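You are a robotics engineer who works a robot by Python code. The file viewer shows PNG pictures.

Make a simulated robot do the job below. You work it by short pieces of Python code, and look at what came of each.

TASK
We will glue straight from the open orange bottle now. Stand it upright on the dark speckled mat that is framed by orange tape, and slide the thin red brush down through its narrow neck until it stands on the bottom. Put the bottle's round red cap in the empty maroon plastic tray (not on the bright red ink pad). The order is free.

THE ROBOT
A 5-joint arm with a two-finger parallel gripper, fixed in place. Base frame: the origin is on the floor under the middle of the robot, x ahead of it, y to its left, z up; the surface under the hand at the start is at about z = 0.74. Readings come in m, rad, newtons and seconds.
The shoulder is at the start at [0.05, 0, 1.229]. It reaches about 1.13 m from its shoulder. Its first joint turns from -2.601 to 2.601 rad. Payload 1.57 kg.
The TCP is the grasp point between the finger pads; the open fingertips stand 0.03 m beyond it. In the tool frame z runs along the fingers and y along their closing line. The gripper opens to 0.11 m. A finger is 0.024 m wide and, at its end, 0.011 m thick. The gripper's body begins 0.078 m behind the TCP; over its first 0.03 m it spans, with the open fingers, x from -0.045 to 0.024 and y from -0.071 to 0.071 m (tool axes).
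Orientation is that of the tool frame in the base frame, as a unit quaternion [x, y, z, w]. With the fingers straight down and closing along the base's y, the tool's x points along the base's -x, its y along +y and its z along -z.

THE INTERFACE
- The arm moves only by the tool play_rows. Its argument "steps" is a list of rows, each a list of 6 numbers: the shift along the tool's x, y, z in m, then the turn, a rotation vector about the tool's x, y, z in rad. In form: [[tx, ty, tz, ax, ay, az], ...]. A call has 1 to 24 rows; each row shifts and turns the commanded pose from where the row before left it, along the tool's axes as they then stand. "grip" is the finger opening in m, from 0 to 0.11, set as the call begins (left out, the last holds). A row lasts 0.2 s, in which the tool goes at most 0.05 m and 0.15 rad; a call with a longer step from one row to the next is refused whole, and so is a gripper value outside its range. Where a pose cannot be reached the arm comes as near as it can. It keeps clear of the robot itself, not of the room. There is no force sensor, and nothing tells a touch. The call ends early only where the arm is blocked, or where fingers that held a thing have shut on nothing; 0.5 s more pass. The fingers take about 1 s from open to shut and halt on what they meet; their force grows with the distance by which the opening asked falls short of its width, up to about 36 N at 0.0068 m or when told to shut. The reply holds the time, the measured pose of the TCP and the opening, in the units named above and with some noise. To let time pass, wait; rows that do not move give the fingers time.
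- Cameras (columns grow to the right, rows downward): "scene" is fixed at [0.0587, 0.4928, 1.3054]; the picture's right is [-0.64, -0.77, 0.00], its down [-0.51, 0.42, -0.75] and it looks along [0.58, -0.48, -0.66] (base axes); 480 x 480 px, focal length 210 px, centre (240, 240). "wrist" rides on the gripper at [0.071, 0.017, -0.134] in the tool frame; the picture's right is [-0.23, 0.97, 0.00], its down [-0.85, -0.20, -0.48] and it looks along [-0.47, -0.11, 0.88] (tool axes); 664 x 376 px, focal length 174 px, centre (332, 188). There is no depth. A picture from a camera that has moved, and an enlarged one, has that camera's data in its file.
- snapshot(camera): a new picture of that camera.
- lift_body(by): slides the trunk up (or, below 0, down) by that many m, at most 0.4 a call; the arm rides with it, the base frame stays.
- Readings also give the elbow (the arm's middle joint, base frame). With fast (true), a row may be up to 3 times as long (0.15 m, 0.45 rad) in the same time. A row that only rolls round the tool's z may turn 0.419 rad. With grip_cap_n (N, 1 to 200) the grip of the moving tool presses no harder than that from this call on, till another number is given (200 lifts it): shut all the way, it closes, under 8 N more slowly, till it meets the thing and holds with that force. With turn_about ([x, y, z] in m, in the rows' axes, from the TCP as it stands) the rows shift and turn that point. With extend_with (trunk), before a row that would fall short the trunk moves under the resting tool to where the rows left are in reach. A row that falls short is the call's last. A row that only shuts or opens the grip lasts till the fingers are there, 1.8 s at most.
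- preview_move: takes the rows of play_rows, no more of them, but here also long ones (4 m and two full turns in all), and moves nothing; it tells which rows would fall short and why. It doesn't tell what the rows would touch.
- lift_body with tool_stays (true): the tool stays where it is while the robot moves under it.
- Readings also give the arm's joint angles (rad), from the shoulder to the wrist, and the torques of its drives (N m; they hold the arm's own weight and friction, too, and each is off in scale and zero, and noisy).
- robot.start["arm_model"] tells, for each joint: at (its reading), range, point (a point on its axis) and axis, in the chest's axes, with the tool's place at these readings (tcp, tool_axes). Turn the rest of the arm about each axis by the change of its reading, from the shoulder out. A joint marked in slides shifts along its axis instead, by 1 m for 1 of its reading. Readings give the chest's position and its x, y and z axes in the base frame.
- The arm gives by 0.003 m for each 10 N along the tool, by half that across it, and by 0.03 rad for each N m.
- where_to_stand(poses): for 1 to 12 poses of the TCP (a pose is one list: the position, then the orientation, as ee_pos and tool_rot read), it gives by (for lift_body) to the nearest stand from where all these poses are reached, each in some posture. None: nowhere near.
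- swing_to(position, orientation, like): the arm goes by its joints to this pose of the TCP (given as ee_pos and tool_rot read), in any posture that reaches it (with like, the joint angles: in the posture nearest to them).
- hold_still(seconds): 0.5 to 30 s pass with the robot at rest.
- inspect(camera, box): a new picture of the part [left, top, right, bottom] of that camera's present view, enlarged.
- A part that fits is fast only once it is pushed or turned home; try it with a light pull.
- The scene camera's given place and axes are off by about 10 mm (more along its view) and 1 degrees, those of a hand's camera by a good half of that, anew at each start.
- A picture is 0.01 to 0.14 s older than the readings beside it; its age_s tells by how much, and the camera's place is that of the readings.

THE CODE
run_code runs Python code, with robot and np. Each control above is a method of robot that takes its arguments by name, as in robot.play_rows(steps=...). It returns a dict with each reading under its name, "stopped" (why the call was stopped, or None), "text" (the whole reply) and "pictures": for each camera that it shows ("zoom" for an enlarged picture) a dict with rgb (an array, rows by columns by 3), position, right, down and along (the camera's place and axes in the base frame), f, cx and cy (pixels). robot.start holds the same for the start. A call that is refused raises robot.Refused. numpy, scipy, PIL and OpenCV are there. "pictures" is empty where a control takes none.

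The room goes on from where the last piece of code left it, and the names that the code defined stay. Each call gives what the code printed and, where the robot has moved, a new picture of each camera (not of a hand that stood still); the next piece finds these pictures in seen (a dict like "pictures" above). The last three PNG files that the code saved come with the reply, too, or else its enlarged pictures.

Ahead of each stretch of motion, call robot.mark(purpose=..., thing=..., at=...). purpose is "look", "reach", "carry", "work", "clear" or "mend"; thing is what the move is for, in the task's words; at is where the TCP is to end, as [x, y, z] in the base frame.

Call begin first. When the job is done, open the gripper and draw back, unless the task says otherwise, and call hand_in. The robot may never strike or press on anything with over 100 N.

Request:
begin()

```text
The code runs in /workdir/runs/start0.
time_s: 0.0
ee_pos: [0.4415, -0.3917, 0.9912]
tool_rot: [0.001, 1.0, -0.001, 0.0]
opening: 0.1098
joint angles: [0.785, 0.0, 0.0, 0.033, 0.0, -1.571, -0.785]
joint torques: [0.04, 0.02, 0.01, -0.25, -0.01, 0.01, 0.0]
elbow: [0.3694, -0.3198, 1.2281]
trunk travel left (down, up): [-0.724, 0.246]
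chest position: [-0.0003, 0.0006, 1.2286]
chest axes: [[1.0, -0.0002, 0.0001], [0.0002, 1.0, 0.0], [-0.0001, 0.0, 1.0]]
at 0 s; pictures: scene, wrist
```

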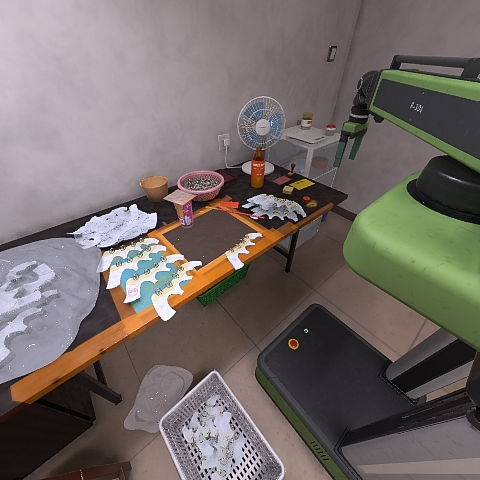

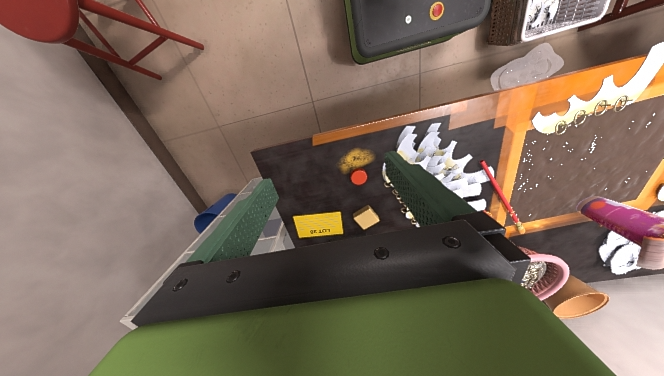

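```python
from PIL import Image
import json
print(robot.start.keys())
print(robot.start["arm_model"])
for k,p in robot.start["pictures"].items():
    print(k,{a:b for a,b in p.items() if a!='rgb'})
r=robot.inspect(camera="scene",box=[200,130,340,270])
r=robot.inspect(camera="scene",box=[140,180,280,320])
r=robot.inspect(camera="scene",box=[210,135,290,215])
print(r['text'])
```

```text
dict_keys(['stopped', 'text', 'time_s', 'ee_pos', 'tool_rot', 'opening', 'joint angles', 'joint torques', 'elbow', 'trunk travel left (down, up)', 'chest position', 'chest axes', 'pictures', 'arm_model'])
{'at': [0.7861, 0.0, 0.0, 0.03334, 0.0, -1.5708, -0.78575], 'range': [[-2.56563, 2.56563], [0.0, 0.0], [0.0, 0.0], [0.0, 0.38397], [-2.86234, 2.86234], [-2.00713, 2.00713], [-3.00197, 3.00197]], 'point': [[0.0502, 0.0, -0.1099], [0.0502, 0.0, 0.0001], [0.3328, -0.283, 0.0001], [0.3705, -0.3207, 0.0001], [0.3705, -0.3207, 0.0001], [0.4411, -0.3915, 0.0001], [0.4411, -0.3915, -0.0649]], 'axis': [[-0.0001, 0.0, -1.0], [0.0, 0.0, 0.0], [0.0, 0.0, 0.0], [0.7067, -0.7076, -0.0001], [0.7067, -0.7076, -0.0001], [-0.7076, -0.7066, 0.0002], [-0.0002, 0.0, -1.0]], 'slides': [False, False, False, True, False, False, False], 'tcp': [0.4411, -0.3915, -0.2379], 'tool_axes': [[-1.0, 0.0003, 0.0002], [0.0002, 1.0, 0.0], [-0.0002, 0.0, -1.0]]}
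scene {'position': array([0.0587, 0.4928, 1.3054]), 'right': array([-0.6352, -0.7723,  0.    ]), 'down': array([-0.5115,  0.4207, -0.7492]), 'along': array([ 0.5786, -0.4759, -0.6624]), 'f': 210.3, 'cx': 240.0, 'cy': 240.0, 'age_s': 0.126}
wrist {'position': array([ 0.3702, -0.3753,  1.1251]), 'right': array([ 0.2281,  0.9736, -0.001 ]), 'down': array([ 0.8545, -0.1997,  0.4796]), 'along': array([ 0.4668, -0.1102, -0.8774]), 'f': 173.8, 'cx': 332.0, 'cy': 188.0, 'age_s': 0.113}
6.00 times; it has an f, cx and cy of its own
at 0 s; pictures: 002_zoom.png, 003_zoom.png, 004_zoom.png
```

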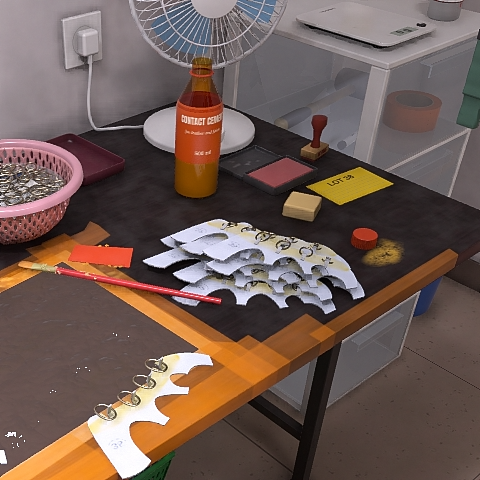

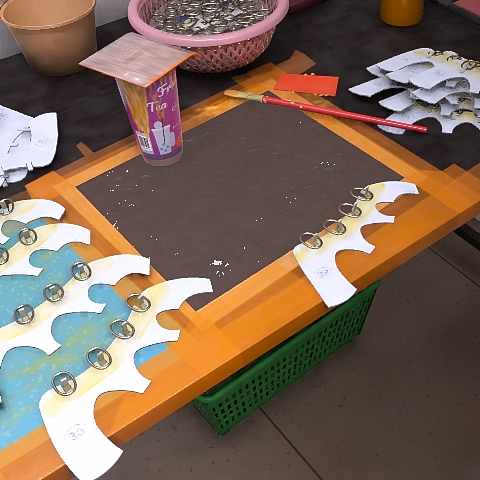

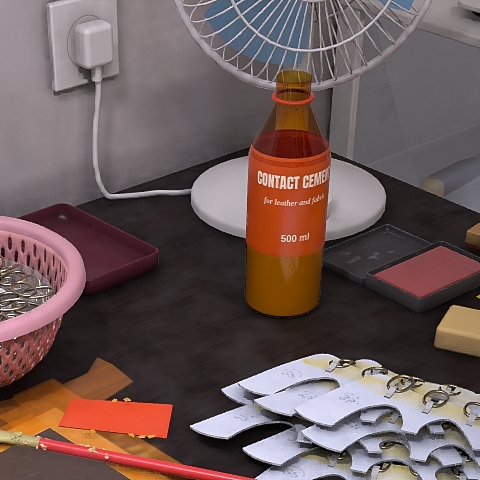

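```python
from scipy.spatial.transform import Rotation as Rot
def ray(p,u,v):
    d=np.array(p['along'])+np.array(p['right'])*(u-p['cx'])/p['f']+np.array(p['down'])*(v-p['cy'])/p['f']
    return np.array(p['position']),d/np.linalg.norm(d)
def onz(p,u,v,z):
    o,d=ray(p,u,v); return o+d*(z-o[2])/d[2]
def proj(p,X):
    d=np.array(X)-np.array(p['position']); zz=d@np.array(p['along'])
    return np.array([p['cx']+p['f']*(d@np.array(p['right']))/zz,p['cy']+p['f']*(d@np.array(p['down']))/zz])
def tri(rays):
    A=np.zeros((3,3));b=np.zeros(3)
    for o,d in rays:
        M=np.eye(3)-np.outer(d,d);A+=M;b+=M@o
    X=np.linalg.solve(A,b)
    return X,[np.linalg.norm((np.eye(3)-np.outer(d,d))@(X-o)) for o,d in rays]
S0=robot.start['pictures']['scene'];W0=robot.start['pictures']['wrist']
Z={}
def insp(name,cam,box):
    r=robot.inspect(camera=cam,box=box); Z[name]=r['pictures']['zoom']; p=Z[name]
    print(name,p['rgb'].shape,p['f'],p['cx'],p['cy']); return p
insp('w_brush','wrist',[440,140,580,250])
insp('w_cap','wrist',[290,130,410,240])
insp('w_mat','wrist',[484,60,664,290])
```

```text
w_brush (376, 664, 3) 594.2 -276.4 164.1
w_cap (376, 664, 3) 594.2 270.5 198.3
w_mat (376, 664, 3) 284.2 121.3 209.3
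at 0 s; pictures: 005_zoom.png, 006_zoom.png, 007_zoom.png
```

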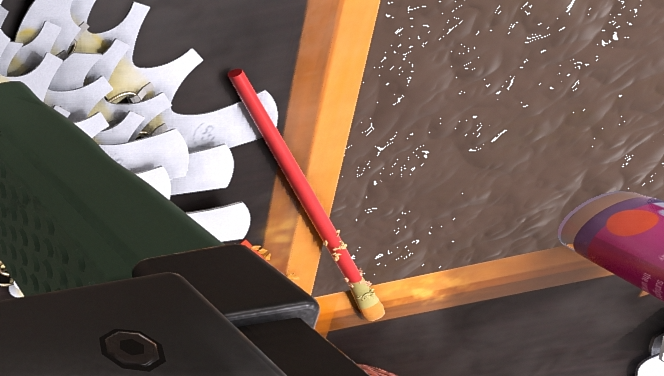

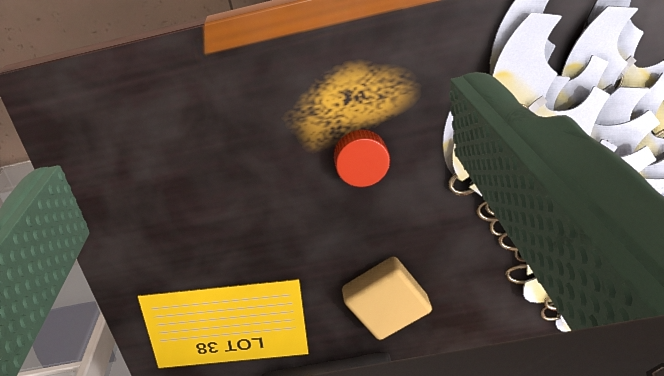

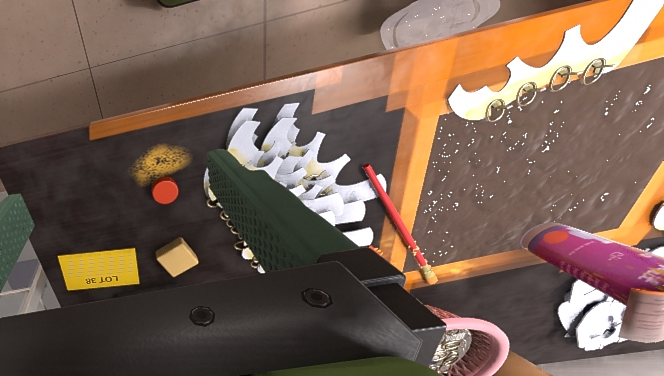

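```python
insp('s_brush','scene',[195,175,275,255])
insp('s_cap','scene',[260,160,340,240])
insp('s_bot','scene',[210,135,290,215])
```

```text
s_brush (480, 480, 3) 1262.1 270.0 390.0
s_cap (480, 480, 3) 1262.1 -120.0 480.0
s_bot (480, 480, 3) 1262.1 180.0 630.0
at 0 s; pictures: 008_zoom.png, 009_zoom.png, 010_zoom.png
```

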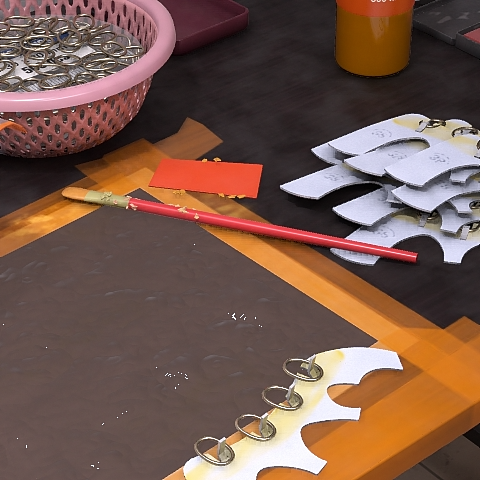

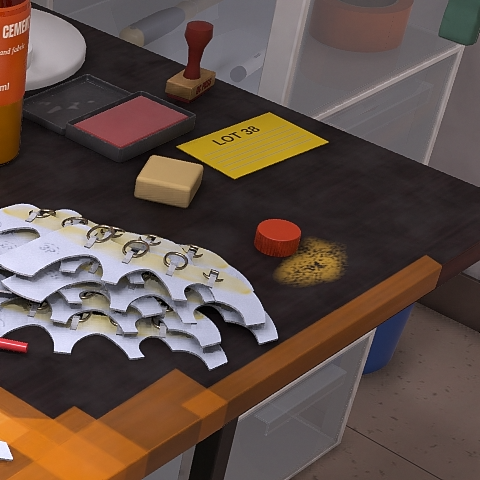

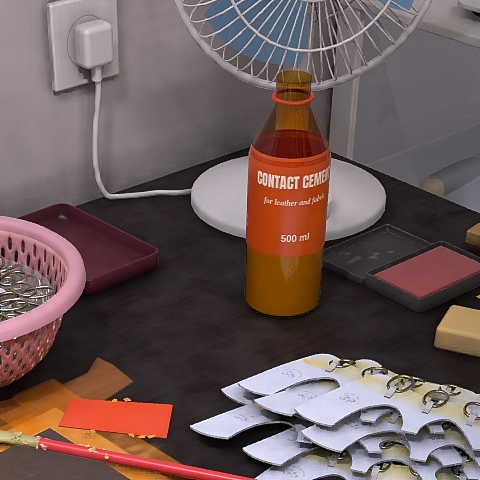

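```python
np.set_printoptions(precision=4,suppress=True,linewidth=150)
pairs={'captop':(('s_cap',278,229),('w_cap',361.5,161)),
'cardA':(('s_cap',176.5,147),('w_cap',308,354)),
'cardB':(('s_cap',234,179),('w_cap',299,279.5)),
'cardC':(('s_cap',328.5,142),('w_cap',138,296)),
'cardD':(('s_cap',271,111),('w_cap',159,367.5)),
'brushend':(('s_brush',417,258),('w_brush',235,73)),
'brushtip':(('s_brush',62,192),('w_brush',378,319)),
'ferr':(('s_brush',129,203),('w_brush',357,284)),
'tapeend':(('s_cap',425,255),('w_cap',204,53)),
}
for k,(a,b) in pairs.items():
    X,e=tri([ray(Z[a[0]],*a[1:]),ray(Z[b[0]],*b[1:])])
    print(k,X,np.array(e),onz(Z[a[0]],*a[1:],0.74),onz(Z[b[0]],*b[1:],0.74))
print('bottle base',onz(Z['s_bot'],283,298,0.74))
for uv in [(20,217),(62,203),(158,249),(85,283)]: print('tray',onz(Z['s_bot'],*uv,0.755))
for uv in [(161,234),(213,208),(263,233),(197,270)]: print('mat',onz(S0,*uv,0.74))
print('cup',onz(S0,187,225,0.74),'basket',onz(S0,201,194,0.74),'fan',onz(S0,258,169,0.74))
```

```text
captop [ 0.5569 -0.3529  0.7627] [0.0072 0.0072] [ 0.5873 -0.3916  0.74  ] [ 0.5603 -0.3535  0.74  ]
cardA [ 0.7301 -0.4259  0.7473] [0.0041 0.0041] [ 0.7453 -0.442   0.74  ] [ 0.7314 -0.4271  0.74  ]
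cardB [ 0.653  -0.4168  0.7479] [0.0055 0.0055] [ 0.6693 -0.4339  0.74  ] [ 0.6522 -0.4184  0.74  ]
cardC [ 0.6417 -0.5458  0.7471] [0.0068 0.0068] [ 0.6585 -0.5639  0.74  ] [ 0.6386 -0.549   0.74  ]
cardD [ 0.7171 -0.5538  0.7487] [0.0058 0.0058] [ 0.7363 -0.5761  0.74  ] [ 0.7172 -0.5572  0.74  ]
brushend [ 0.5797 -0.0795  0.7561] [0.0029 0.0029] [ 0.599  -0.0976  0.74  ] [ 0.5855 -0.0685  0.74  ]
brushtip [0.8329 0.0726 0.7537] [0.0006 0.0006] [0.851  0.0626 0.74  ] [0.851  0.0898 0.74  ]
ferr [0.7839 0.0417 0.7563] [0.0017 0.0017] [0.8025 0.0294 0.74  ] [0.8049 0.0618 0.74  ]
tapeend [ 0.4658 -0.4373  0.7495] [0.0081 0.0081] [ 0.4815 -0.4527  0.74  ] [ 0.4602 -0.4413  0.74  ]
bottle base [ 0.8622 -0.2965  0.74  ]
tray [ 1.149  -0.1874  0.755 ]
tray [ 1.1503 -0.2421  0.755 ]
tray [ 0.9975 -0.2509  0.755 ]
tray [ 0.9837 -0.1505  0.755 ]
mat [0.7924 0.3183 0.74  ]
mat [0.8196 0.0384 0.74  ]
mat [ 0.5254 -0.0166  0.74  ]
mat [0.5258 0.3032 0.74  ]
cup [0.7784 0.2038 0.74  ] basket [0.9754 0.0111 0.74  ] fan [ 1.021  -0.4517  0.74  ]
at 0 s; pictures: none, as the robot has not moved
```

```python
for st in ([[0,0,0.04,0,0,0]]*5, [[-0.11,0.04,0,0,0,0]], [[-0.11,0.04,0.2,0,0,0]], [[-0.3,0.04,0.0,0,-0.6,0]]):
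    r=robot.preview_move(steps=st); print(r['text']); print()
insp('s_hand','scene',[310,55,430,175])
insp('s_fan','scene',[205,85,315,195])
insp('s_tray','scene',[170,140,250,220])
```

```text
would fall short: row 1, 2, 3, 4, 5 (row 1: the arm can't take that pose from this posture; short by 0.039 m and 0.0 rad; the last pose is in reach with the trunk moved by -0.2 m; with extend_with the robot looks for a place from which the rows are in reach)

every row is in reach

would fall short: row 1 (row 1: the arm can't take that pose from this posture; short by 0.231 m and 0.0 rad; the last pose is in reach with the trunk moved by -0.2 m; with extend_with the robot looks for a place from which the rows are in reach)

would fall short: row 1 (row 1: the arm can't take that pose from this posture; short by 0.227 m and 0.454 rad; no clear posture reaches the last pose from here; it does with the tool turned by [0.0, 0.524, 0.0] rad about the base axes; with extend_with the robot looks for a place from which the rows are in reach)

s_hand (480, 480, 3) 841.4 -280.0 740.0
s_fan (480, 480, 3) 917.9 152.7 676.4
s_tray (480, 480, 3) 1262.1 420.0 600.0
at 0 s; pictures: scene, wrist, 015_zoom.png, 016_zoom.png, 017_zoom.png
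```

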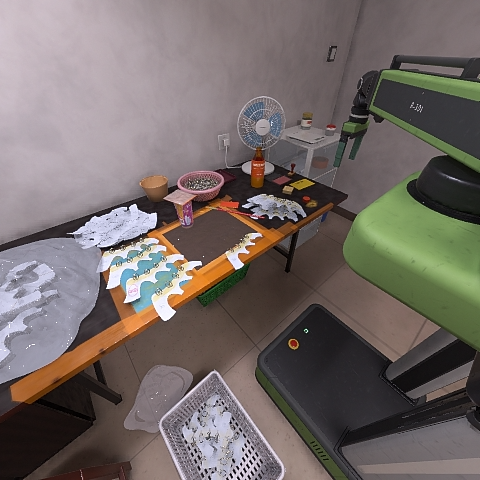

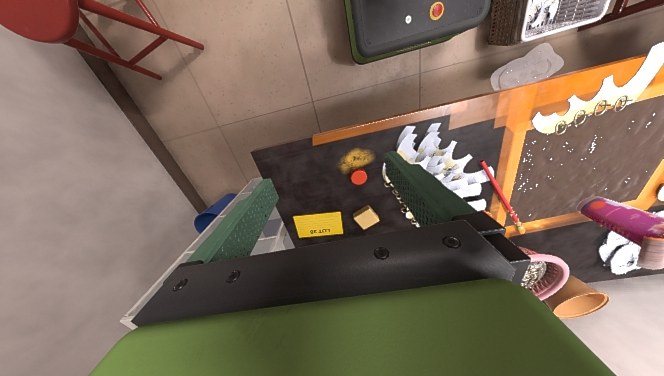

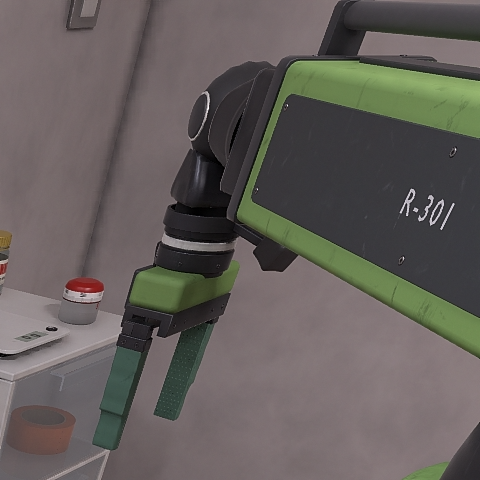

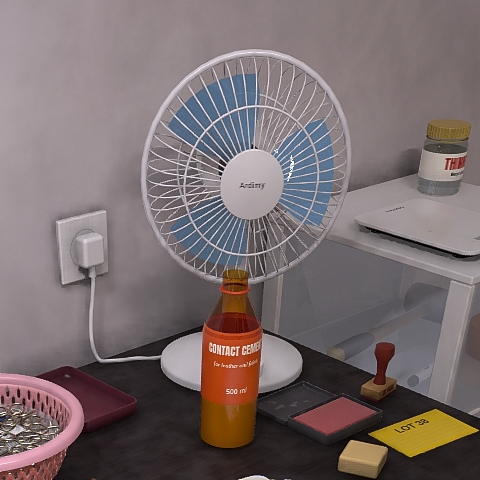

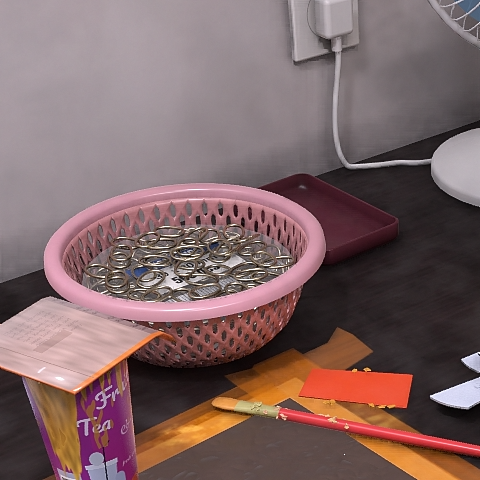

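```python
from scipy.spatial.transform import Slerp
SH=np.array([0.0499,0.0006]); LT=0.238
def Rdown(az,tilt=0.0,taz=None):
    # fingers down, tool -x at azimuth az (deg); lean the fingers by tilt toward azimuth taz
    R0=np.array([[-1,0,0],[0,1,0],[0,0,-1.]])
    R=Rot.from_euler('z',az,degrees=True).as_matrix()@R0
    if taz is None: taz=az
    a=np.radians(taz); ax=np.array([np.sin(a),-np.cos(a),0])
    return Rot.from_rotvec(ax*np.radians(tilt)).as_matrix()@R
def wrist(p,R): return np.array(p)-LT*R[:,2]
def polar(p): d=np.array(p)[:2]-SH; return np.hypot(*d),np.degrees(np.arctan2(d[1],d[0]))
def pose(r): return np.array(r['ee_pos']),Rot.from_quat(r['tool_rot']).as_matrix()
def rows_from(p0,R0,poses):
    out=[]
    for p,R in poses:
        out.append([float(x) for x in list(R0.T@(p-p0))+list(Rot.from_matrix(R0.T@R).as_rotvec())]); p0,R0=p,R
    return out
def ease(n):
    t=np.arange(1,n+1)/n; return (1-np.cos(np.pi*t))/2
def level_path(p0,R0,xy,R1,n):
    # wrist centre keeps its height; polar interpolation round the shoulder
    w0=wrist(p0,R0); w1=np.array([xy[0],xy[1],0])-LT*R1[:,2]; w1[2]=w0[2]
    (r0,a0),(r1,a1)=polar(w0),polar(w1)
    sl=Slerp([0,1],Rot.from_matrix([R0,R1])); out=[]
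    for s in ease(n):
        r=r0+s*(r1-r0);a=np.radians(a0+s*(a1-a0)); R=sl(s).as_matrix()
        w=np.array([SH[0]+r*np.cos(a),SH[1]+r*np.sin(a),w0[2]]); out.append((w+LT*R[:,2],R))
    return out
def show(r):
    print('t',r.get('time_s'),'pos',r['ee_pos'],'rot',r['tool_rot'],'open',r['opening'],'q',r['joint angles'],'tau',r['joint torques'],'chest',r['chest position'],'stopped',r['stopped'])
def onvert(p,u,v,xy):
    o,d=ray(p,u,v); t=((np.array(xy)-o[:2])@d[:2])/(d[:2]@d[:2]); return o+t*d
b=onz(Z['s_bot'],283,298,0.748); print(b)
for uv in [(294,77),(293,97),(289,152)]: print(onvert(Z['s_bot'],*uv,b[:2]))
dist=lambda p,X:(np.array(X)-p['position'])@p['along']
print('dia',76/1262*dist(Z['s_bot'],b),'neck',36/1262*dist(Z['s_bot'],b+[0,0,0.2]))
f=onz(Z['s_fan'],232,366,0.755);print('fan base',f, 'hub',onvert(Z['s_fan'],250,183,f[:2]-[0.06,-0.04]))
for uv in [(141,170),(349,170)]: print(onvert(Z['s_fan'],*uv,f[:2]-[0.03,-0.02]))
c=onz(S0,187.3,224.5,0.748);print('cup',c)
for uv in [(51,296),(173,337),(75,392),(0,335)]: print(onz(Z['s_tray'],*uv,0.748+0.135))
for uv in [(45,255),(325,245),(190,322),(185,183)]: print('basket',onz(Z['s_tray'],*uv,0.748+0.08))
for uv in [(303,173),(398,219),(326,252)]: print('tray',onz(Z['s_tray'],*uv,0.748+0.02))
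p0,R0=pose(robot.start)
cap=np.array([0.556,-0.353]); print(polar(cap))
```

```text
[ 0.8509 -0.2853  0.748 ]
[ 0.852  -0.2842  0.9498]
[ 0.8519 -0.2843  0.9334]
[ 0.8524 -0.2837  0.8865]
dia 0.07213927861208205 neck 0.030392093021771125
fan base [ 0.9961 -0.4288  0.755 ] hub [ 0.9395 -0.3854  1.0145]
[ 1.0503 -0.304   1.0211]
[ 0.8721 -0.4869  1.0259]
cup [0.7706 0.2051 0.748 ]
[0.8366 0.1848 0.883 ]
[0.7341 0.1487 0.883 ]
[0.7144 0.2309 0.883 ]
[0.8092 0.2359 0.883 ]
basket [1.0051 0.1157 0.828 ]
basket [ 0.8729 -0.0738  0.828 ]
basket [0.8333 0.0822 0.828 ]
basket [ 1.0551 -0.0493  0.828 ]
tray [ 1.1239 -0.2256  0.768 ]
tray [ 0.9753 -0.2333  0.768 ]
tray [ 0.9629 -0.1372  0.768 ]
(np.float64(0.6173898039326532), np.float64(-34.94108184479971))
at 0 s; pictures: none, as the robot has not moved
```

```python
LOG=[]
def keep(name,r):
    global cur
    cur=r; show(r)
def snap(name):
    w=robot.snapshot(camera='wrist'); s=robot.snapshot(camera='scene')
    Z[name+'_w']=w['pictures']['wrist']; Z[name+'_s']=s['pictures']['scene']; LOG.append((name,cur)); return w
az=polar(cap)[1]; Rc=Rdown(az,20)
tcp_cap=np.array([*cap,0.758])-0.022*Rc[:,2]
print(tcp_cap,polar(wrist(tcp_cap,Rc)))
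path=level_path(p0,R0,tcp_cap[:2],Rc,8)
rows=rows_from(p0,R0,path)
print(np.array(rows))
t=robot.preview_move(steps=rows)['text'];print(t)
if t.startswith('every'):
    robot.mark(purpose='reach',thing="bottle's round red cap",at=tcp_cap.tolist())
    keep('a',robot.play_rows(steps=rows,grip=0.065)); print(path[-1][0]); print(cur['text'])
    w=snap('c1'); print(w['text'])
```

```text
[ 0.5498 -0.3487  0.7787] (np.float64(0.5284645666679795), np.float64(-34.94108184479971))
[[-0.005   0.0023 -0.      0.004  -0.0128  0.0229]
 [-0.0137  0.0066 -0.0002  0.0113 -0.0366  0.0652]
 [-0.0191  0.0103 -0.0003  0.0169 -0.0548  0.0976]
 [-0.02    0.0127 -0.0005  0.0199 -0.0646  0.1152]
 [-0.0172  0.013  -0.0007  0.0199 -0.0646  0.1152]
 [-0.0123  0.0111 -0.0009  0.0169 -0.0548  0.0976]
 [-0.007   0.0074 -0.0008  0.0113 -0.0366  0.0652]
 [-0.0022  0.0026 -0.0003  0.004  -0.0128  0.0229]]
every row is in reach
t 2.2 pos [0.5486, -0.3489, 1.0056] rot [0.295, 0.939, -0.054, 0.166] open 0.0649 q [0.609, 0.0, 0.0, 0.007, -0.002, -1.22, 0.0] tau [-0.47, 0.05, 0.0, 0.11, -0.08, 0.55, 0.04] chest [-0.0003, 0.0006, 1.2286] stopped None
[ 0.5498 -0.3487  1.0056]
time_s: 2.2
ee_pos: [0.5486, -0.3489, 1.0056]
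tool_rot: [0.295, 0.939, -0.054, 0.166]
opening: 0.0649
joint angles: [0.609, 0.0, 0.0, 0.007, -0.002, -1.22, 0.0]
joint torques: [-0.47, 0.05, 0.0, 0.11, -0.08, 0.55, 0.04]
elbow: [0.4006, -0.2459, 1.2296]
joints allow a turn about the tool's z of: [2.967, -2.967]
trunk travel left (down, up): [-0.724, 0.246]
chest position: [-0.0003, 0.0006, 1.2286]
chest axes: [[1.0, -0.0002, 0.0002], [0.0002, 1.0, 0.0], [-0.0002, 0.0, 1.0]]
taken
at 2 s; pictures: scene, wrist
```

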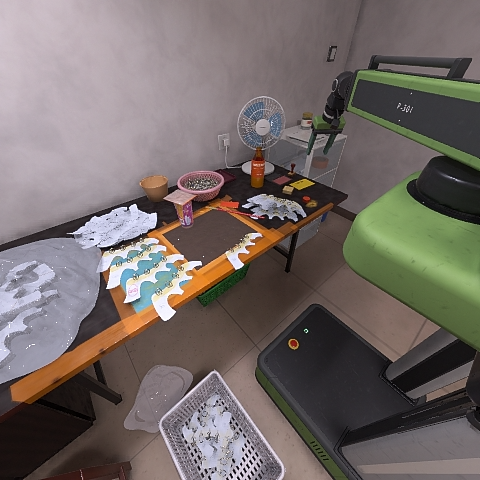

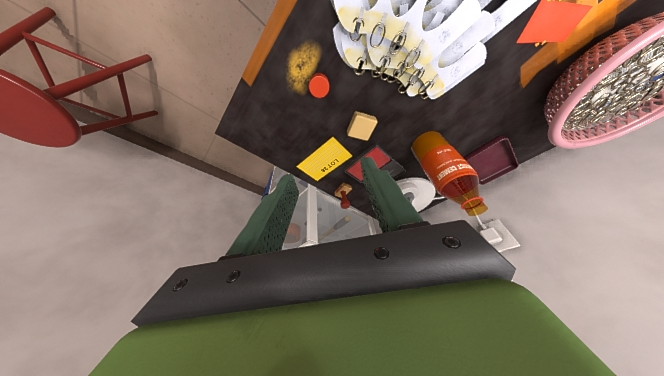

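```python
insp('w1_cap','wrist',[270,65,410,190])
insp('w1_bot','wrist',[400,120,530,225])
insp('s1_hand','scene',[285,95,365,175])
```

```text
w1_cap (376, 664, 3) 522.9 307.9 370.0
w1_bot (376, 664, 3) 622.5 -144.3 243.5
s1_hand (480, 480, 3) 1262.1 -270.0 870.0
at 2 s; pictures: 024_zoom.png, 025_zoom.png, 026_zoom.png
```

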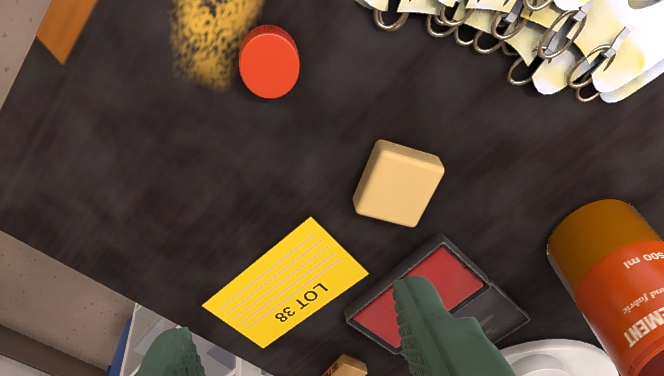

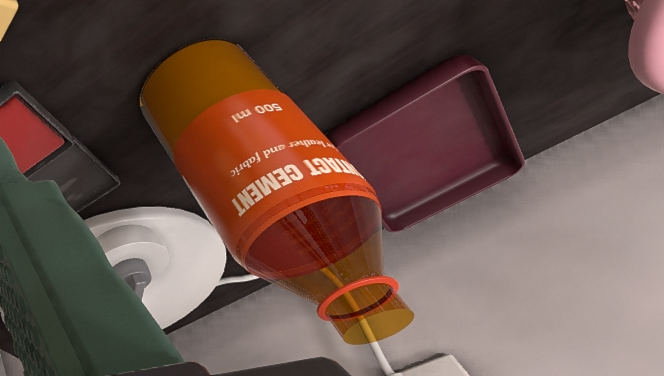

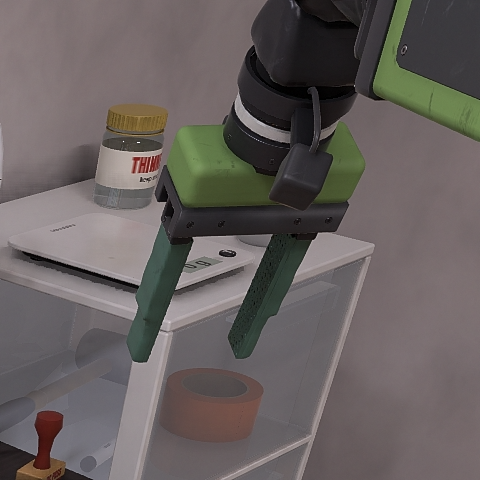

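```python
print(tri([ray(Z['w_cap'],361.5,161),ray(Z['w1_cap'],269,66)]))
insp('w1_fing','wrist',[270,135,400,215])
insp('w1_left','wrist',[480,0,664,150])
robot.mark(purpose='reach',thing="bottle's round red cap",at=tcp_cap.tolist())
keep('b',robot.lift_body(by=-0.17))
snap('c2')
print(proj(Z['c2_w'],[*cap,0.762]))
insp('w2_cap','wrist',[260,85,400,195])
insp('w2_mid','wrist',[260,170,480,280])
insp('s2_hand','scene',[270,140,350,220])
```

```text
(array([ 0.5478, -0.3531,  0.761 ]), [np.float64(0.0024476141476856184), np.float64(0.002447614147685726)])
w1_fing (376, 664, 3) 817.1 317.9 249.1
w1_left (376, 664, 3) 435.8 -168.2 471.3
t 4.6 pos [0.5489, -0.3497, 0.8343] rot [0.295, 0.939, -0.054, 0.166] open 0.0649 q [0.611, 0.0, 0.0, 0.007, 0.0, -1.22, -0.002] tau [0.31, 0.04, -0.01, -0.31, -0.02, 0.51, 0.0] chest [0.0001, -0.0009, 1.058] stopped None
[330.8913 146.8061]
w2_cap (376, 664, 3) 594.2 338.8 352.1
w2_mid (376, 664, 3) 524.7 217.3 76.3
s2_hand (480, 480, 3) 1262.1 -180.0 600.0
at 5 s; pictures: scene, wrist, 032_zoom.png, 033_zoom.png, 034_zoom.png
```

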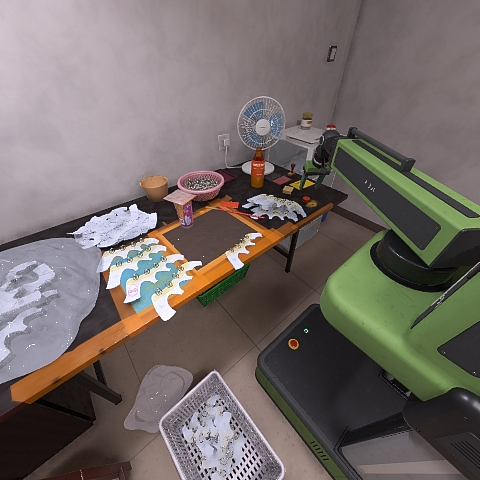

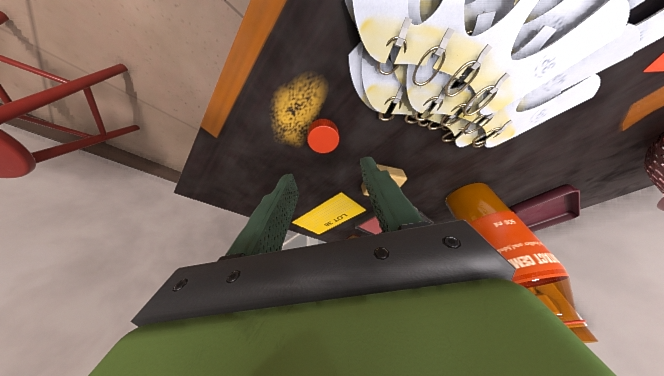

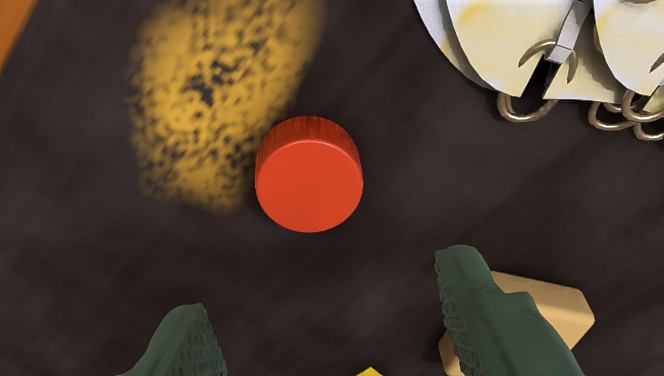

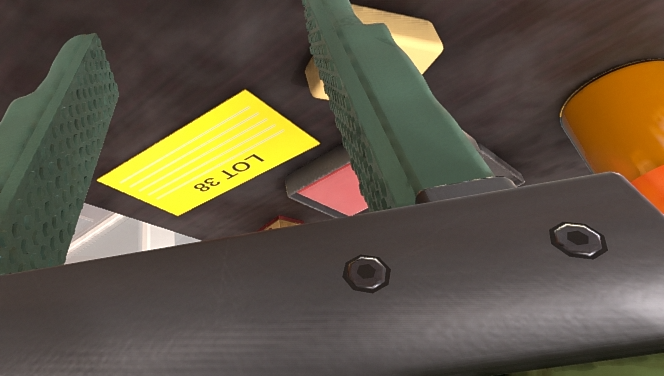

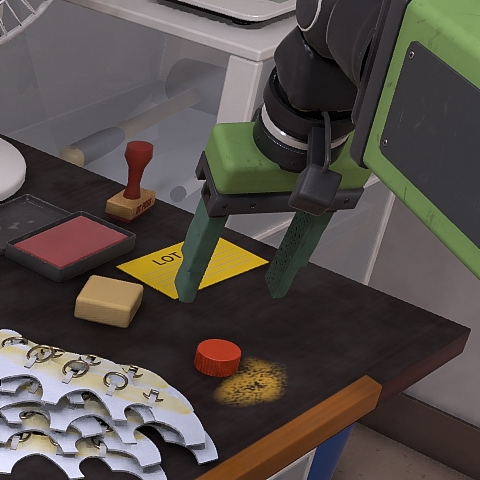

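```python
from scipy.optimize import least_squares
def camR(p):
    M=np.array([p['right'],p['down'],p['along']]).T; U,_,Vt=np.linalg.svd(M); return U@Vt
Rs=[];ts=[]
for r,p in [(robot.start,W0)]+[(c,Z[n+'_w']) for n,c in LOG]:
    pp,RR=pose(r); Rs.append(RR.T@camR(p)); ts.append(RR.T@(p['position']-pp))
R_tc=Rot.from_matrix(Rs).mean().as_matrix(); t_tc=np.mean(ts,0); print(R_tc,np.array(ts))
def isscene(p): return np.linalg.norm(p['position']-S0['position'])<1e-3
def toolof(p):
    R=camR(p)@R_tc.T; return p['position']-R@t_tc,R
CAL=np.zeros(12)
def cor(p,c=None):
    if c is None: c=CAL
    if isinstance(p,str): p=Z[p]
    d=c[6:] if isscene(p) else c[:6]
    R=camR(p); R2=R@Rot.from_rotvec(d[3:]).as_matrix()
    return dict(position=p['position']+R@d[:3],right=R2[:,0],down=R2[:,1],along=R2[:,2],f=p['f'],cx=p['cx'],cy=p['cy'])
OBS={'captop':[('s_cap',278,229),('w_cap',361.5,161),('w1_cap',269,66),('w2_cap',309,187)],
'cardA':[('s_cap',176.5,147),('w_cap',308,354),('w1_cap',369.5,273.5),('w2_mid',320.5,143.5)],
'cardB':[('s_cap',234,179),('w_cap',299,279.5),('w1_cap',311,216),('w2_mid',246,89)],
'cardC':[('s_cap',328.5,142),('w_cap',138,296),('w1_cap',201,305),('w2_mid',96,181.5)],
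'cardD':[('s_cap',271,111),('w_cap',159,367.5),('w1_cap',263.5,348.5),('w2_mid',178,216)],
'brushend':[('s_brush',417,258),('w_brush',235,73)],
'brushtip':[('s_brush',62,192),('w_brush',378,319)],
'ferr':[('s_brush',129,203),('w_brush',357,284)],
'tapeend':[('s_cap',425,255),('w_cap',204,53),('w1_cap',64,65)],
'ring0':[('s_bot',293,97),('w1_bot',358,298)],
'mouth0':[('s_bot',294,77),('w1_bot',379,327)],
}
# tool-frame points: (picture, u, v, side, opening, kind)
TOBS=[('w2_cap',201,304,-1,0.065,'in'),('w2_cap',436,251,1,0.065,'in'),('w_cap',60,167,-1,0.11,'in'),('w_cap',451,79,1,0.11,'in'),
('s2_hand',186,301,1,0.065,'mid'),('s2_hand',277,297,-1,0.065,'mid'),('s1_hand',139,360,1,0.065,'mid'),('s1_hand',242,357,-1,0.065,'mid')]
FLAT=['cardA','cardB','cardC','cardD','tapeend']
def bundle(verbose=True):
    global CAL,PTS,ZT
    names=list(OBS)
    X0=[tri([ray(cor(n),u,v) for n,u,v in OBS[k]])[0] for k in names]
    pics=set(n for k in names for n,_,_ in OBS[k])|set(t[0] for t in TOBS)
    def res(x,rep=False):
        c=x[:12]; zt=x[12]; fx=x[13]; X=x[14:].reshape(-1,3); out=[]
        C={n:cor(n,c) for n in pics}
        for k,P in zip(names,X):
            for n,u,v in OBS[k]:
                p=C[n]; d=np.linalg.norm(P-p['position'])
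                o,dd=ray(p,u,v); e=np.cross(dd,P-o); s=np.hypot(0.0005,0.0012*d); out+=list(e/s)
                if rep and np.linalg.norm(e)>2*s: print(' res',k,n,np.linalg.norm(e).round(4))
            if k in FLAT: out.append((P[2]-zt)/0.0006)
        for n,u,v,sd,op,kind in TOBS:
            tp,tR=TOOLP[n] if n in TOOLP else toolof(Z[n])
            P=tp+tR@np.array([fx,sd*(op/2+(0.0055 if kind=='mid' else 0)),0.03])
            o,dd=ray(C[n],u,v); e=np.cross(dd,P-o); out+=list(e/(0.0015 if kind=='mid' else 0.0007))
            if rep: print(' tool',n,np.linalg.norm(e).round(4))
        out+=list(c[:3]/0.005)+list(c[3:6]/0.01)+list(c[6:9]/np.array([0.01,0.01,0.016]))+list(c[9:]/0.017)+[(fx-0.009)/0.003,(zt-0.741)/0.005]
        return np.array(out)
    s=least_squares(res,np.r_[CAL,0.742,0.009,np.ravel(X0)],x_scale=0.01,loss='soft_l1',f_scale=2)
    CAL=s.x[:12];ZT=s.x[12];PTS=dict(zip(names,s.x[14:].reshape(-1,3)))
    if verbose:
        res(s.x,True); print('cal',CAL,'zt',ZT,'fx',s.x[13],'cost',s.cost)
        for k in names: print(k,PTS[k])
TOOLP={'s1_hand':toolof(Z['c1_w']),'s2_hand':toolof(Z['c2_w'])}
bundle()
p=cor('w2_cap');print('cap dia',108/p['f']*dist(p,PTS['captop']))
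```

```text
[[-0.2269 -0.8553 -0.4658]
 [ 0.9739 -0.2    -0.1073]
 [-0.0014 -0.478   0.8784]] [[ 0.0713  0.016  -0.1339]
 [ 0.0698  0.0172 -0.1326]
 [ 0.0714  0.0151 -0.1347]]
 tool w2_cap 0.0008
 tool w2_cap 0.0006
 tool w_cap 0.0006
 tool w_cap 0.0003
 tool s2_hand 0.0006
 tool s2_hand 0.0003
 tool s1_hand 0.0001
 tool s1_hand 0.0012
cal [ 0.0057 -0.0014  0.0116  0.0105 -0.0099 -0.0053 -0.0037 -0.0003 -0.021  -0.0177  0.0054  0.0018] zt 0.7382680838136879 fx 0.010400639619673772 cost 16.339392894463202
captop [ 0.55   -0.3532  0.7516]
cardA [ 0.7198 -0.4238  0.738 ]
cardB [ 0.644  -0.4157  0.7382]
cardC [ 0.6303 -0.5431  0.7387]
cardD [ 0.7065 -0.5507  0.7383]
brushend [ 0.5765 -0.0811  0.7415]
brushtip [0.8345 0.0741 0.7339]
ferr [0.7847 0.0425 0.7379]
tapeend [ 0.4591 -0.4379  0.7381]
ring0 [ 0.8379 -0.2774  0.9255]
mouth0 [ 0.8388 -0.2778  0.9423]
cap dia 0.03629851460801306
at 5 s; pictures: none, as the robot has not moved
```

```python
t_tc=np.array([0.071,0.0168,-0.1338])
robot.mark(purpose='reach',thing="bottle's round red cap",at=[0.549,-0.3495,0.7755])
keep('c',robot.lift_body(by=-0.059))
snap('c3')
insp('w3_cap','wrist',[270,125,390,205])
keep('d',robot.play_rows(steps=[[0]*6],grip=0.0,grip_cap_n=14))
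insp('w4_cap','wrist',[270,125,390,205])
insp('s4_hand','scene',[270,150,350,230])
```

```text
t 5.8 pos [0.5491, -0.349, 0.7756] rot [0.295, 0.939, -0.054, 0.166] open 0.0649 q [0.611, 0.0, 0.0, 0.007, 0.0, -1.22, -0.002] tau [-0.14, 0.03, -0.01, -0.28, 0.05, 0.52, 0.01] chest [-0.0001, -0.0002, 0.9997] stopped None
w3_cap (376, 664, 3) 817.1 341.4 296.1
t 7.8 pos [0.5487, -0.3489, 0.7758] rot [0.295, 0.939, -0.053, 0.167] open 0.0349 q [0.611, 0.0, 0.0, 0.007, 0.0, -1.22, -0.002] tau [0.18, 0.02, 0.0, -0.11, 0.01, 0.47, 0.0] chest [-0.0001, -0.0002, 1.0] stopped None
w4_cap (376, 664, 3) 817.1 341.4 296.1
s4_hand (480, 480, 3) 1262.1 -180.0 540.0
at 8 s; pictures: scene, wrist, 039_zoom.png, 041_zoom.png, 042_zoom.png
```

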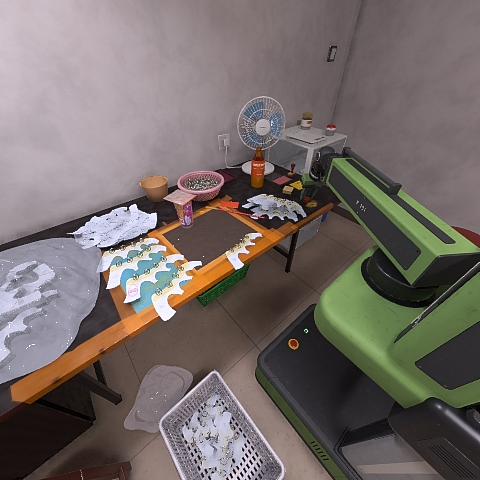

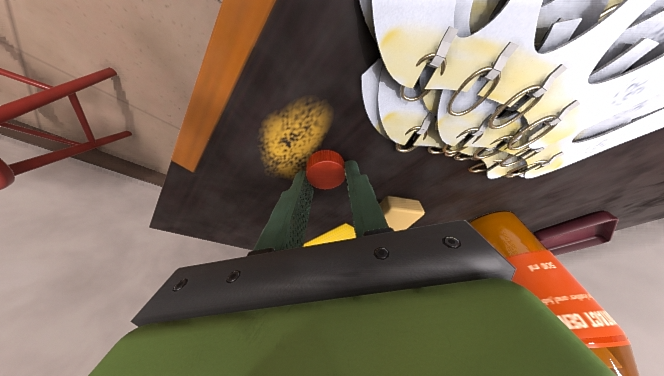

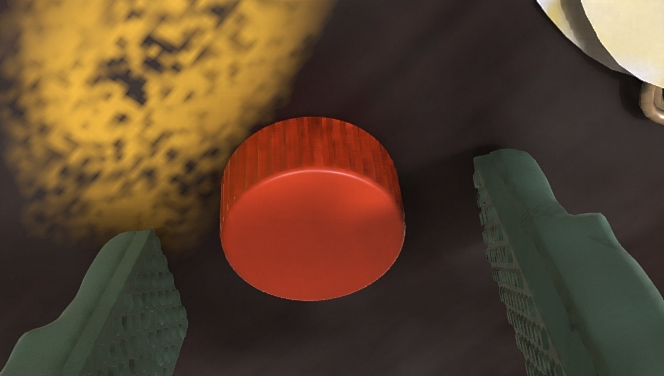

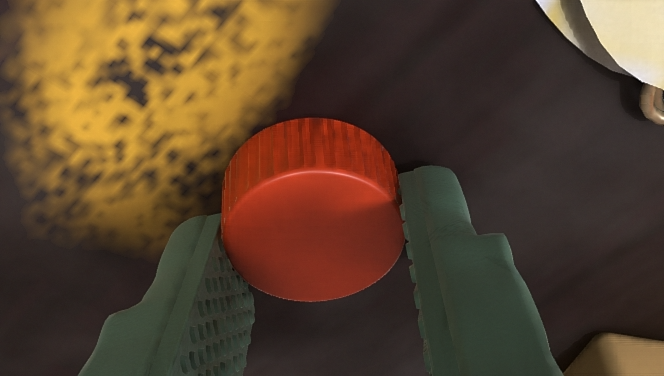

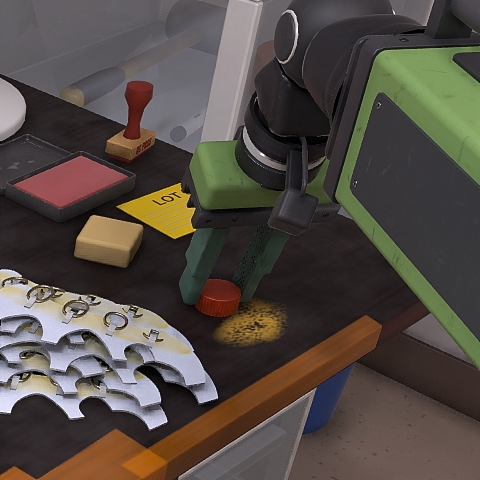

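```python
OBS['captop'].append(('w3_cap',313,238))
OBS['trayFR']=[('s_tray',303,173),('w1_bot',388,232)]
bundle()
zr=0.76
for uv in [(487,63),(526,166),(388,232),(328,132)]: print('tray w',onz(cor('w1_bot'),*uv,zr))
for uv in [(303,173),(398,219),(326,252)]: print('tray s',onz(cor('s_tray'),*uv,zr))
for zz in (0.81,0.83):
  print([onz(cor('s_tray'),*uv,zz)[:2] for uv in [(45,255),(325,245),(190,322),(185,183),(280,195)]])
  print([onz(cor('c1_w'),*uv,zz)[:2] for uv in [(549,137),(565,149),(664,122),(560,100),(600,68),(664,36)]])
```

```text
res captop w_cap 0.0016
 res captop w3_cap 0.002
 tool w2_cap 0.0007
 tool w2_cap 0.0005
 tool w_cap 0.0004
 tool w_cap 0.0003
 tool s2_hand 0.0006
 tool s2_hand 0.0002
 tool s1_hand 0.0002
 tool s1_hand 0.0011
cal [ 0.0046 -0.0013  0.012   0.0102 -0.0075 -0.0031 -0.0047 -0.0032 -0.0198 -0.0192  0.0061  0.0041] zt 0.7382656738379273 fx 0.01041586098406737 cost 24.836762682013124
captop [ 0.5505 -0.3531  0.7524]
cardA [ 0.7201 -0.4243  0.7381]
cardB [ 0.6441 -0.416   0.7382]
cardC [ 0.6302 -0.5432  0.7387]
cardD [ 0.7065 -0.5509  0.7383]
brushend [ 0.5772 -0.0813  0.7424]
brushtip [0.8349 0.0734 0.7356]
ferr [0.7852 0.0419 0.7395]
tapeend [ 0.4595 -0.438   0.7381]
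ring0 [ 0.8378 -0.278   0.9262]
mouth0 [ 0.8386 -0.2784  0.943 ]
trayFR [ 1.127  -0.2319  0.745 ]
tray w [ 0.9558 -0.1389  0.76  ]
tray w [ 1.0999 -0.1366  0.76  ]
tray w [ 1.0986 -0.2337  0.76  ]
tray w [ 0.9332 -0.2312  0.76  ]
tray s [ 1.1015 -0.214   0.76  ]
tray s [ 0.9568 -0.2236  0.76  ]
tray s [ 0.9471 -0.1286  0.76  ]
[array([1.0158, 0.1149]), array([ 0.8781, -0.0792]), array([0.8423, 0.0797]), array([ 1.0606, -0.0524]), array([ 0.9831, -0.1059])]
[array([ 0.953 , -0.0996]), array([ 1.0268, -0.0764]), array([1.1002, 0.0691]), array([ 0.8641, -0.0805]), array([ 0.8455, -0.0343]), array([0.8582, 0.0274])]
[array([0.9781, 0.1302]), array([ 0.8457, -0.0563]), array([0.8114, 0.0963]), array([ 1.0212, -0.0306]), array([ 0.9467, -0.082 ])]
[array([ 0.9198, -0.1116]), array([ 0.9885, -0.0901]), array([1.0569, 0.0453]), array([ 0.8371, -0.0939]), array([ 0.8199, -0.0509]), array([0.8317, 0.0065])]
at 8 s; pictures: none, as the robot has not moved
```

```python
tray=np.array([1.019,-0.180]); azt=polar(tray)[1]; Rt=Rdown(azt,20)
tcp_tray=np.array([*tray,0.7785])-np.r_[0.010*Rt[:2,2],0]
print(tcp_tray,polar(wrist(tcp_tray,Rt)))
robot.mark(purpose='carry',thing="bottle's round red cap",at=tcp_tray.tolist())
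keep('e',robot.lift_body(by=0.10))
snap('c5')
def level_path(p0,R0,xy,R1,n,fa=lambda s:s,fr=lambda s:s,fR=lambda s:s):
    w0=wrist(p0,R0); w1=np.array([xy[0],xy[1],0])-LT*R1[:,2]; w1[2]=w0[2]
    (r0,a0),(r1,a1)=polar(w0),polar(w1)
    Rz=lambda a:Rot.from_euler('z',a,degrees=True).as_matrix()
    sl=Slerp([0,1],Rot.from_matrix([Rz(-a0)@R0,Rz(-a1)@R1])); out=[]
    for s in ease(n):
        r=r0+fr(s)*(r1-r0);ad=a0+fa(s)*(a1-a0);a=np.radians(ad); R=Rz(ad)@sl(fR(s)).as_matrix()
        w=np.array([SH[0]+r*np.cos(a),SH[1]+r*np.sin(a),w0[2]]); out.append((w+LT*R[:,2],R))
    return out
p,R=pose(cur)
path=level_path(p,R,tcp_tray[:2],Rt,20,fa=lambda s:1-(1-s)**2.2,fr=lambda s:s**1.7)
rows=rows_from(p,R,path)
print(np.linalg.norm(np.array(rows)[:,:3],axis=1).max(), min(np.linalg.norm(q[0][:2]-PTS['ring0'][:2]) for q in path))
t=robot.preview_move(steps=rows)['text'];print(t)
if t.startswith('every') and cur['opening']>0.03:
    keep('f',robot.play_rows(steps=rows)); print(path[-1][0])
    snap('c6')
    insp('w6_tray','wrist',[240,70,420,210])
    insp('s6_tray','scene',[190,120,270,200])
```

```text
[ 1.0156 -0.1794  0.7785] (np.float64(0.9009635498808559), np.float64(-10.556459064549125))
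t 9.4 pos [0.5499, -0.3498, 0.8771] rot [0.295, 0.939, -0.053, 0.167] open 0.0349 q [0.609, 0.0, 0.0, 0.009, 0.0, -1.22, -0.002] tau [-0.4, 0.02, 0.01, 0.27, -0.03, 0.42, 0.03] chest [-0.0008, 0.0004, 1.0999] stopped None
0.03861410415674265 0.10306009259890443
would fall short: row 20 (row 20: joint 2 at its end (1 is at the shoulder); short by 0.004 m and 0.0 rad; no clear posture reaches the last pose from here; with extend_with the robot looks for a place from which the rows are in reach)
at 9 s; pictures: scene, wrist
```

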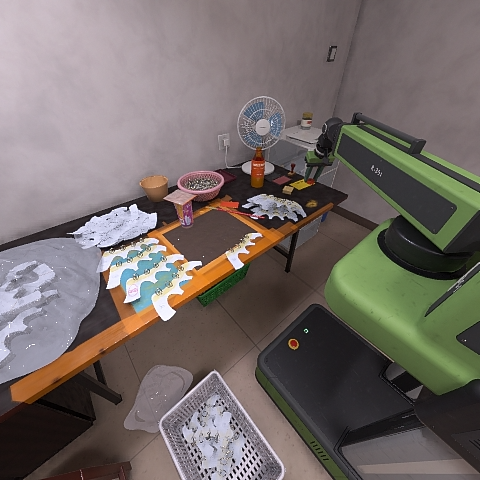

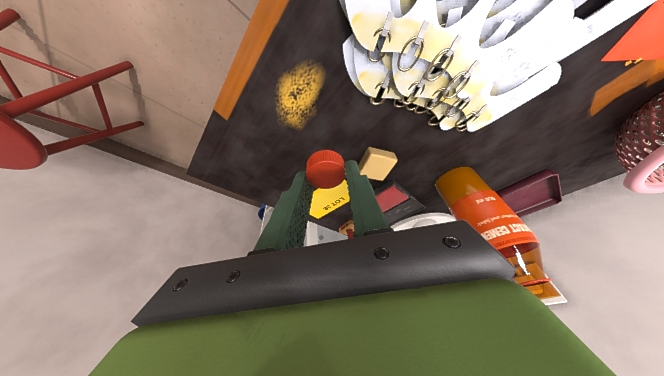

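```python
tray=np.array([1.011,-0.1775]); azt=polar(tray)[1]; Rt=Rdown(azt,20.5)
tcp_tray=np.array([*tray,0.7785])-np.r_[0.010*Rt[:2,2],0]
print(tcp_tray,polar(wrist(tcp_tray,Rt)))
robot.mark(purpose='carry',thing="bottle's round red cap",at=tcp_tray.tolist())
p,R=pose(cur)
path=level_path(p,R,tcp_tray[:2],Rt,20,fa=lambda s:1-(1-s)**2.8,fr=lambda s:s**2.1)
rows=rows_from(p,R,path)
print(np.linalg.norm(np.array(rows)[:,:3],axis=1).max(), min(np.linalg.norm(q[0][:2]-PTS['ring0'][:2]) for q in path))
t=robot.preview_move(steps=rows)['text'];print(t)
if t.startswith('every') and cur['opening']>0.03:
    keep('f',robot.play_rows(steps=rows)); print(path[-1][0])
    snap('c6')
    insp('w6_tray','wrist',[240,70,420,210])
    insp('s6_tray','scene',[190,120,270,200])
```

```text
[ 1.0076 -0.1769  0.7785] (np.float64(0.8906110086237055), np.float64(-10.498308052844454))
0.038062399807763686 0.12472366490614166
every row is in reach
t 14.0 pos [1.0074, -0.1761, 0.8768] rot [0.092, 0.98, -0.015, 0.176] open 0.0349 q [0.182, 0.0, 0.0, 0.37, 0.0, -1.215, 0.005] tau [0.51, 0.04, 0.0, 0.04, 0.06, 0.4, -0.03] chest [-0.0007, 0.0004, 1.0997] stopped None
[ 1.0076 -0.1769  0.8776]
w6_tray (376, 664, 3) 466.9 337.4 316.9
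s6_tray (480, 480, 3) 1262.1 300.0 720.0
at 14 s; pictures: scene, wrist, 053_zoom.png, 054_zoom.png
```

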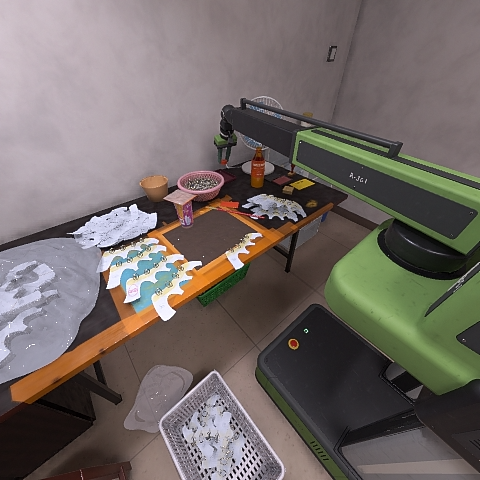

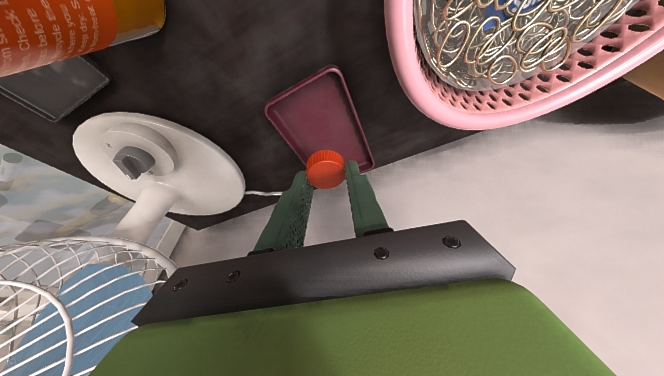

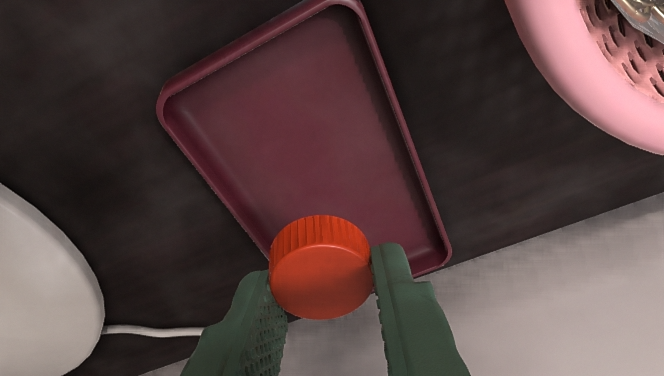

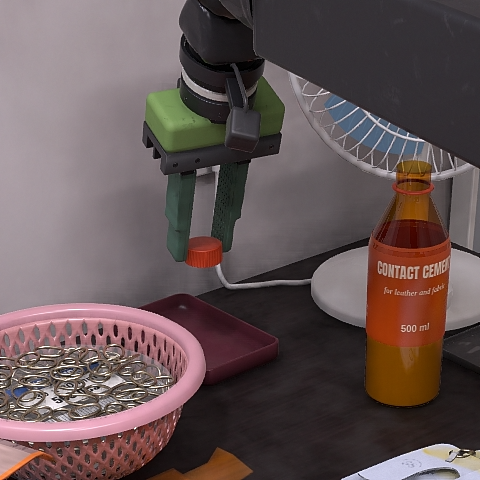

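```python
TOOLP['s6_tray']=toolof(Z['c6_w']); TOBS+=[('s6_tray',177,262,1,0.035,'mid')]
OBS['trayFL']=[('w1_bot',526,166),('w6_tray',450,264)]
OBS['trayNR']=[('s_tray',398,219),('w6_tray',157,107)]
bundle()
for uv in [(157,107),(355,-5),(450,264)]: print('tray w',onz(cor('w6_tray'),*uv,0.757))
for uv in [(385,20),(388,50),(400,85),(425,115),(470,130)]: print('basket',onz(cor('c6_w'),*uv,0.812))
print(proj(cor('w6_tray'),[*tray,0.742]))
```

```text
res captop w2_cap 0.0013
 res captop w3_cap 0.0016
 tool w2_cap 0.0007
 tool w2_cap 0.0006
 tool w_cap 0.0002
 tool w_cap 0.0002
 tool s2_hand 0.0011
 tool s2_hand 0.0005
 tool s1_hand 0.0008
 tool s1_hand 0.0018
 tool s6_tray 0.0034
cal [ 0.0049 -0.0011  0.012   0.0076 -0.009   0.0021 -0.0057 -0.0037 -0.018  -0.0162  0.0054  0.0112] zt 0.738609841603978 fx 0.009758574203573048 cost 30.829714341677132
captop [ 0.5517 -0.3535  0.7525]
cardA [ 0.7215 -0.4257  0.7385]
cardB [ 0.6453 -0.417   0.7386]
cardC [ 0.6306 -0.5441  0.739 ]
cardD [ 0.7072 -0.5524  0.7387]
brushend [ 0.5799 -0.0821  0.7435]
brushtip [0.8384 0.0711 0.7377]
ferr [0.7885 0.0399 0.7414]
tapeend [ 0.4605 -0.4377  0.7383]
ring0 [ 0.8376 -0.2796  0.9283]
mouth0 [ 0.8383 -0.28    0.9451]
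trayFR [ 1.1282 -0.2348  0.7482]
trayFL [ 1.1313 -0.1335  0.7471]
trayNR [ 0.9681 -0.2306  0.7573]
tray w [ 0.9683 -0.2305  0.757 ]
tray w [ 0.9659 -0.1351  0.757 ]
tray w [ 1.1216 -0.1337  0.757 ]
basket [ 0.9391 -0.0971  0.812 ]
basket [ 0.956 -0.098  0.812]
basket [ 0.984  -0.0927  0.812 ]
basket [ 1.0216 -0.0734  0.812 ]
basket [ 1.0609 -0.0286  0.812 ]
[306.7829 125.6788]
at 14 s; pictures: none, as the robot has not moved
```

```python
robot.mark(purpose='carry',thing="bottle's round red cap",at=[1.0075,-0.1765,0.779])
keep('g',robot.lift_body(by=-0.0975))
snap('c7')
insp('w7_cap','wrist',[270,125,390,205])
insp('s7_tray','scene',[190,120,270,200])
```

```text
t 15.6 pos [1.0077, -0.1744, 0.7812] rot [0.091, 0.98, -0.016, 0.178] open 0.0349 q [0.182, 0.0, 0.0, 0.37, 0.0, -1.215, 0.005] tau [0.99, 0.03, 0.01, 0.28, 0.0, -0.08, -0.05] chest [-0.0004, -0.0003, 1.0029] stopped None
w7_cap (376, 664, 3) 817.1 341.4 296.1
s7_tray (480, 480, 3) 1262.1 300.0 720.0
at 16 s; pictures: scene, wrist, 059_zoom.png, 060_zoom.png
```

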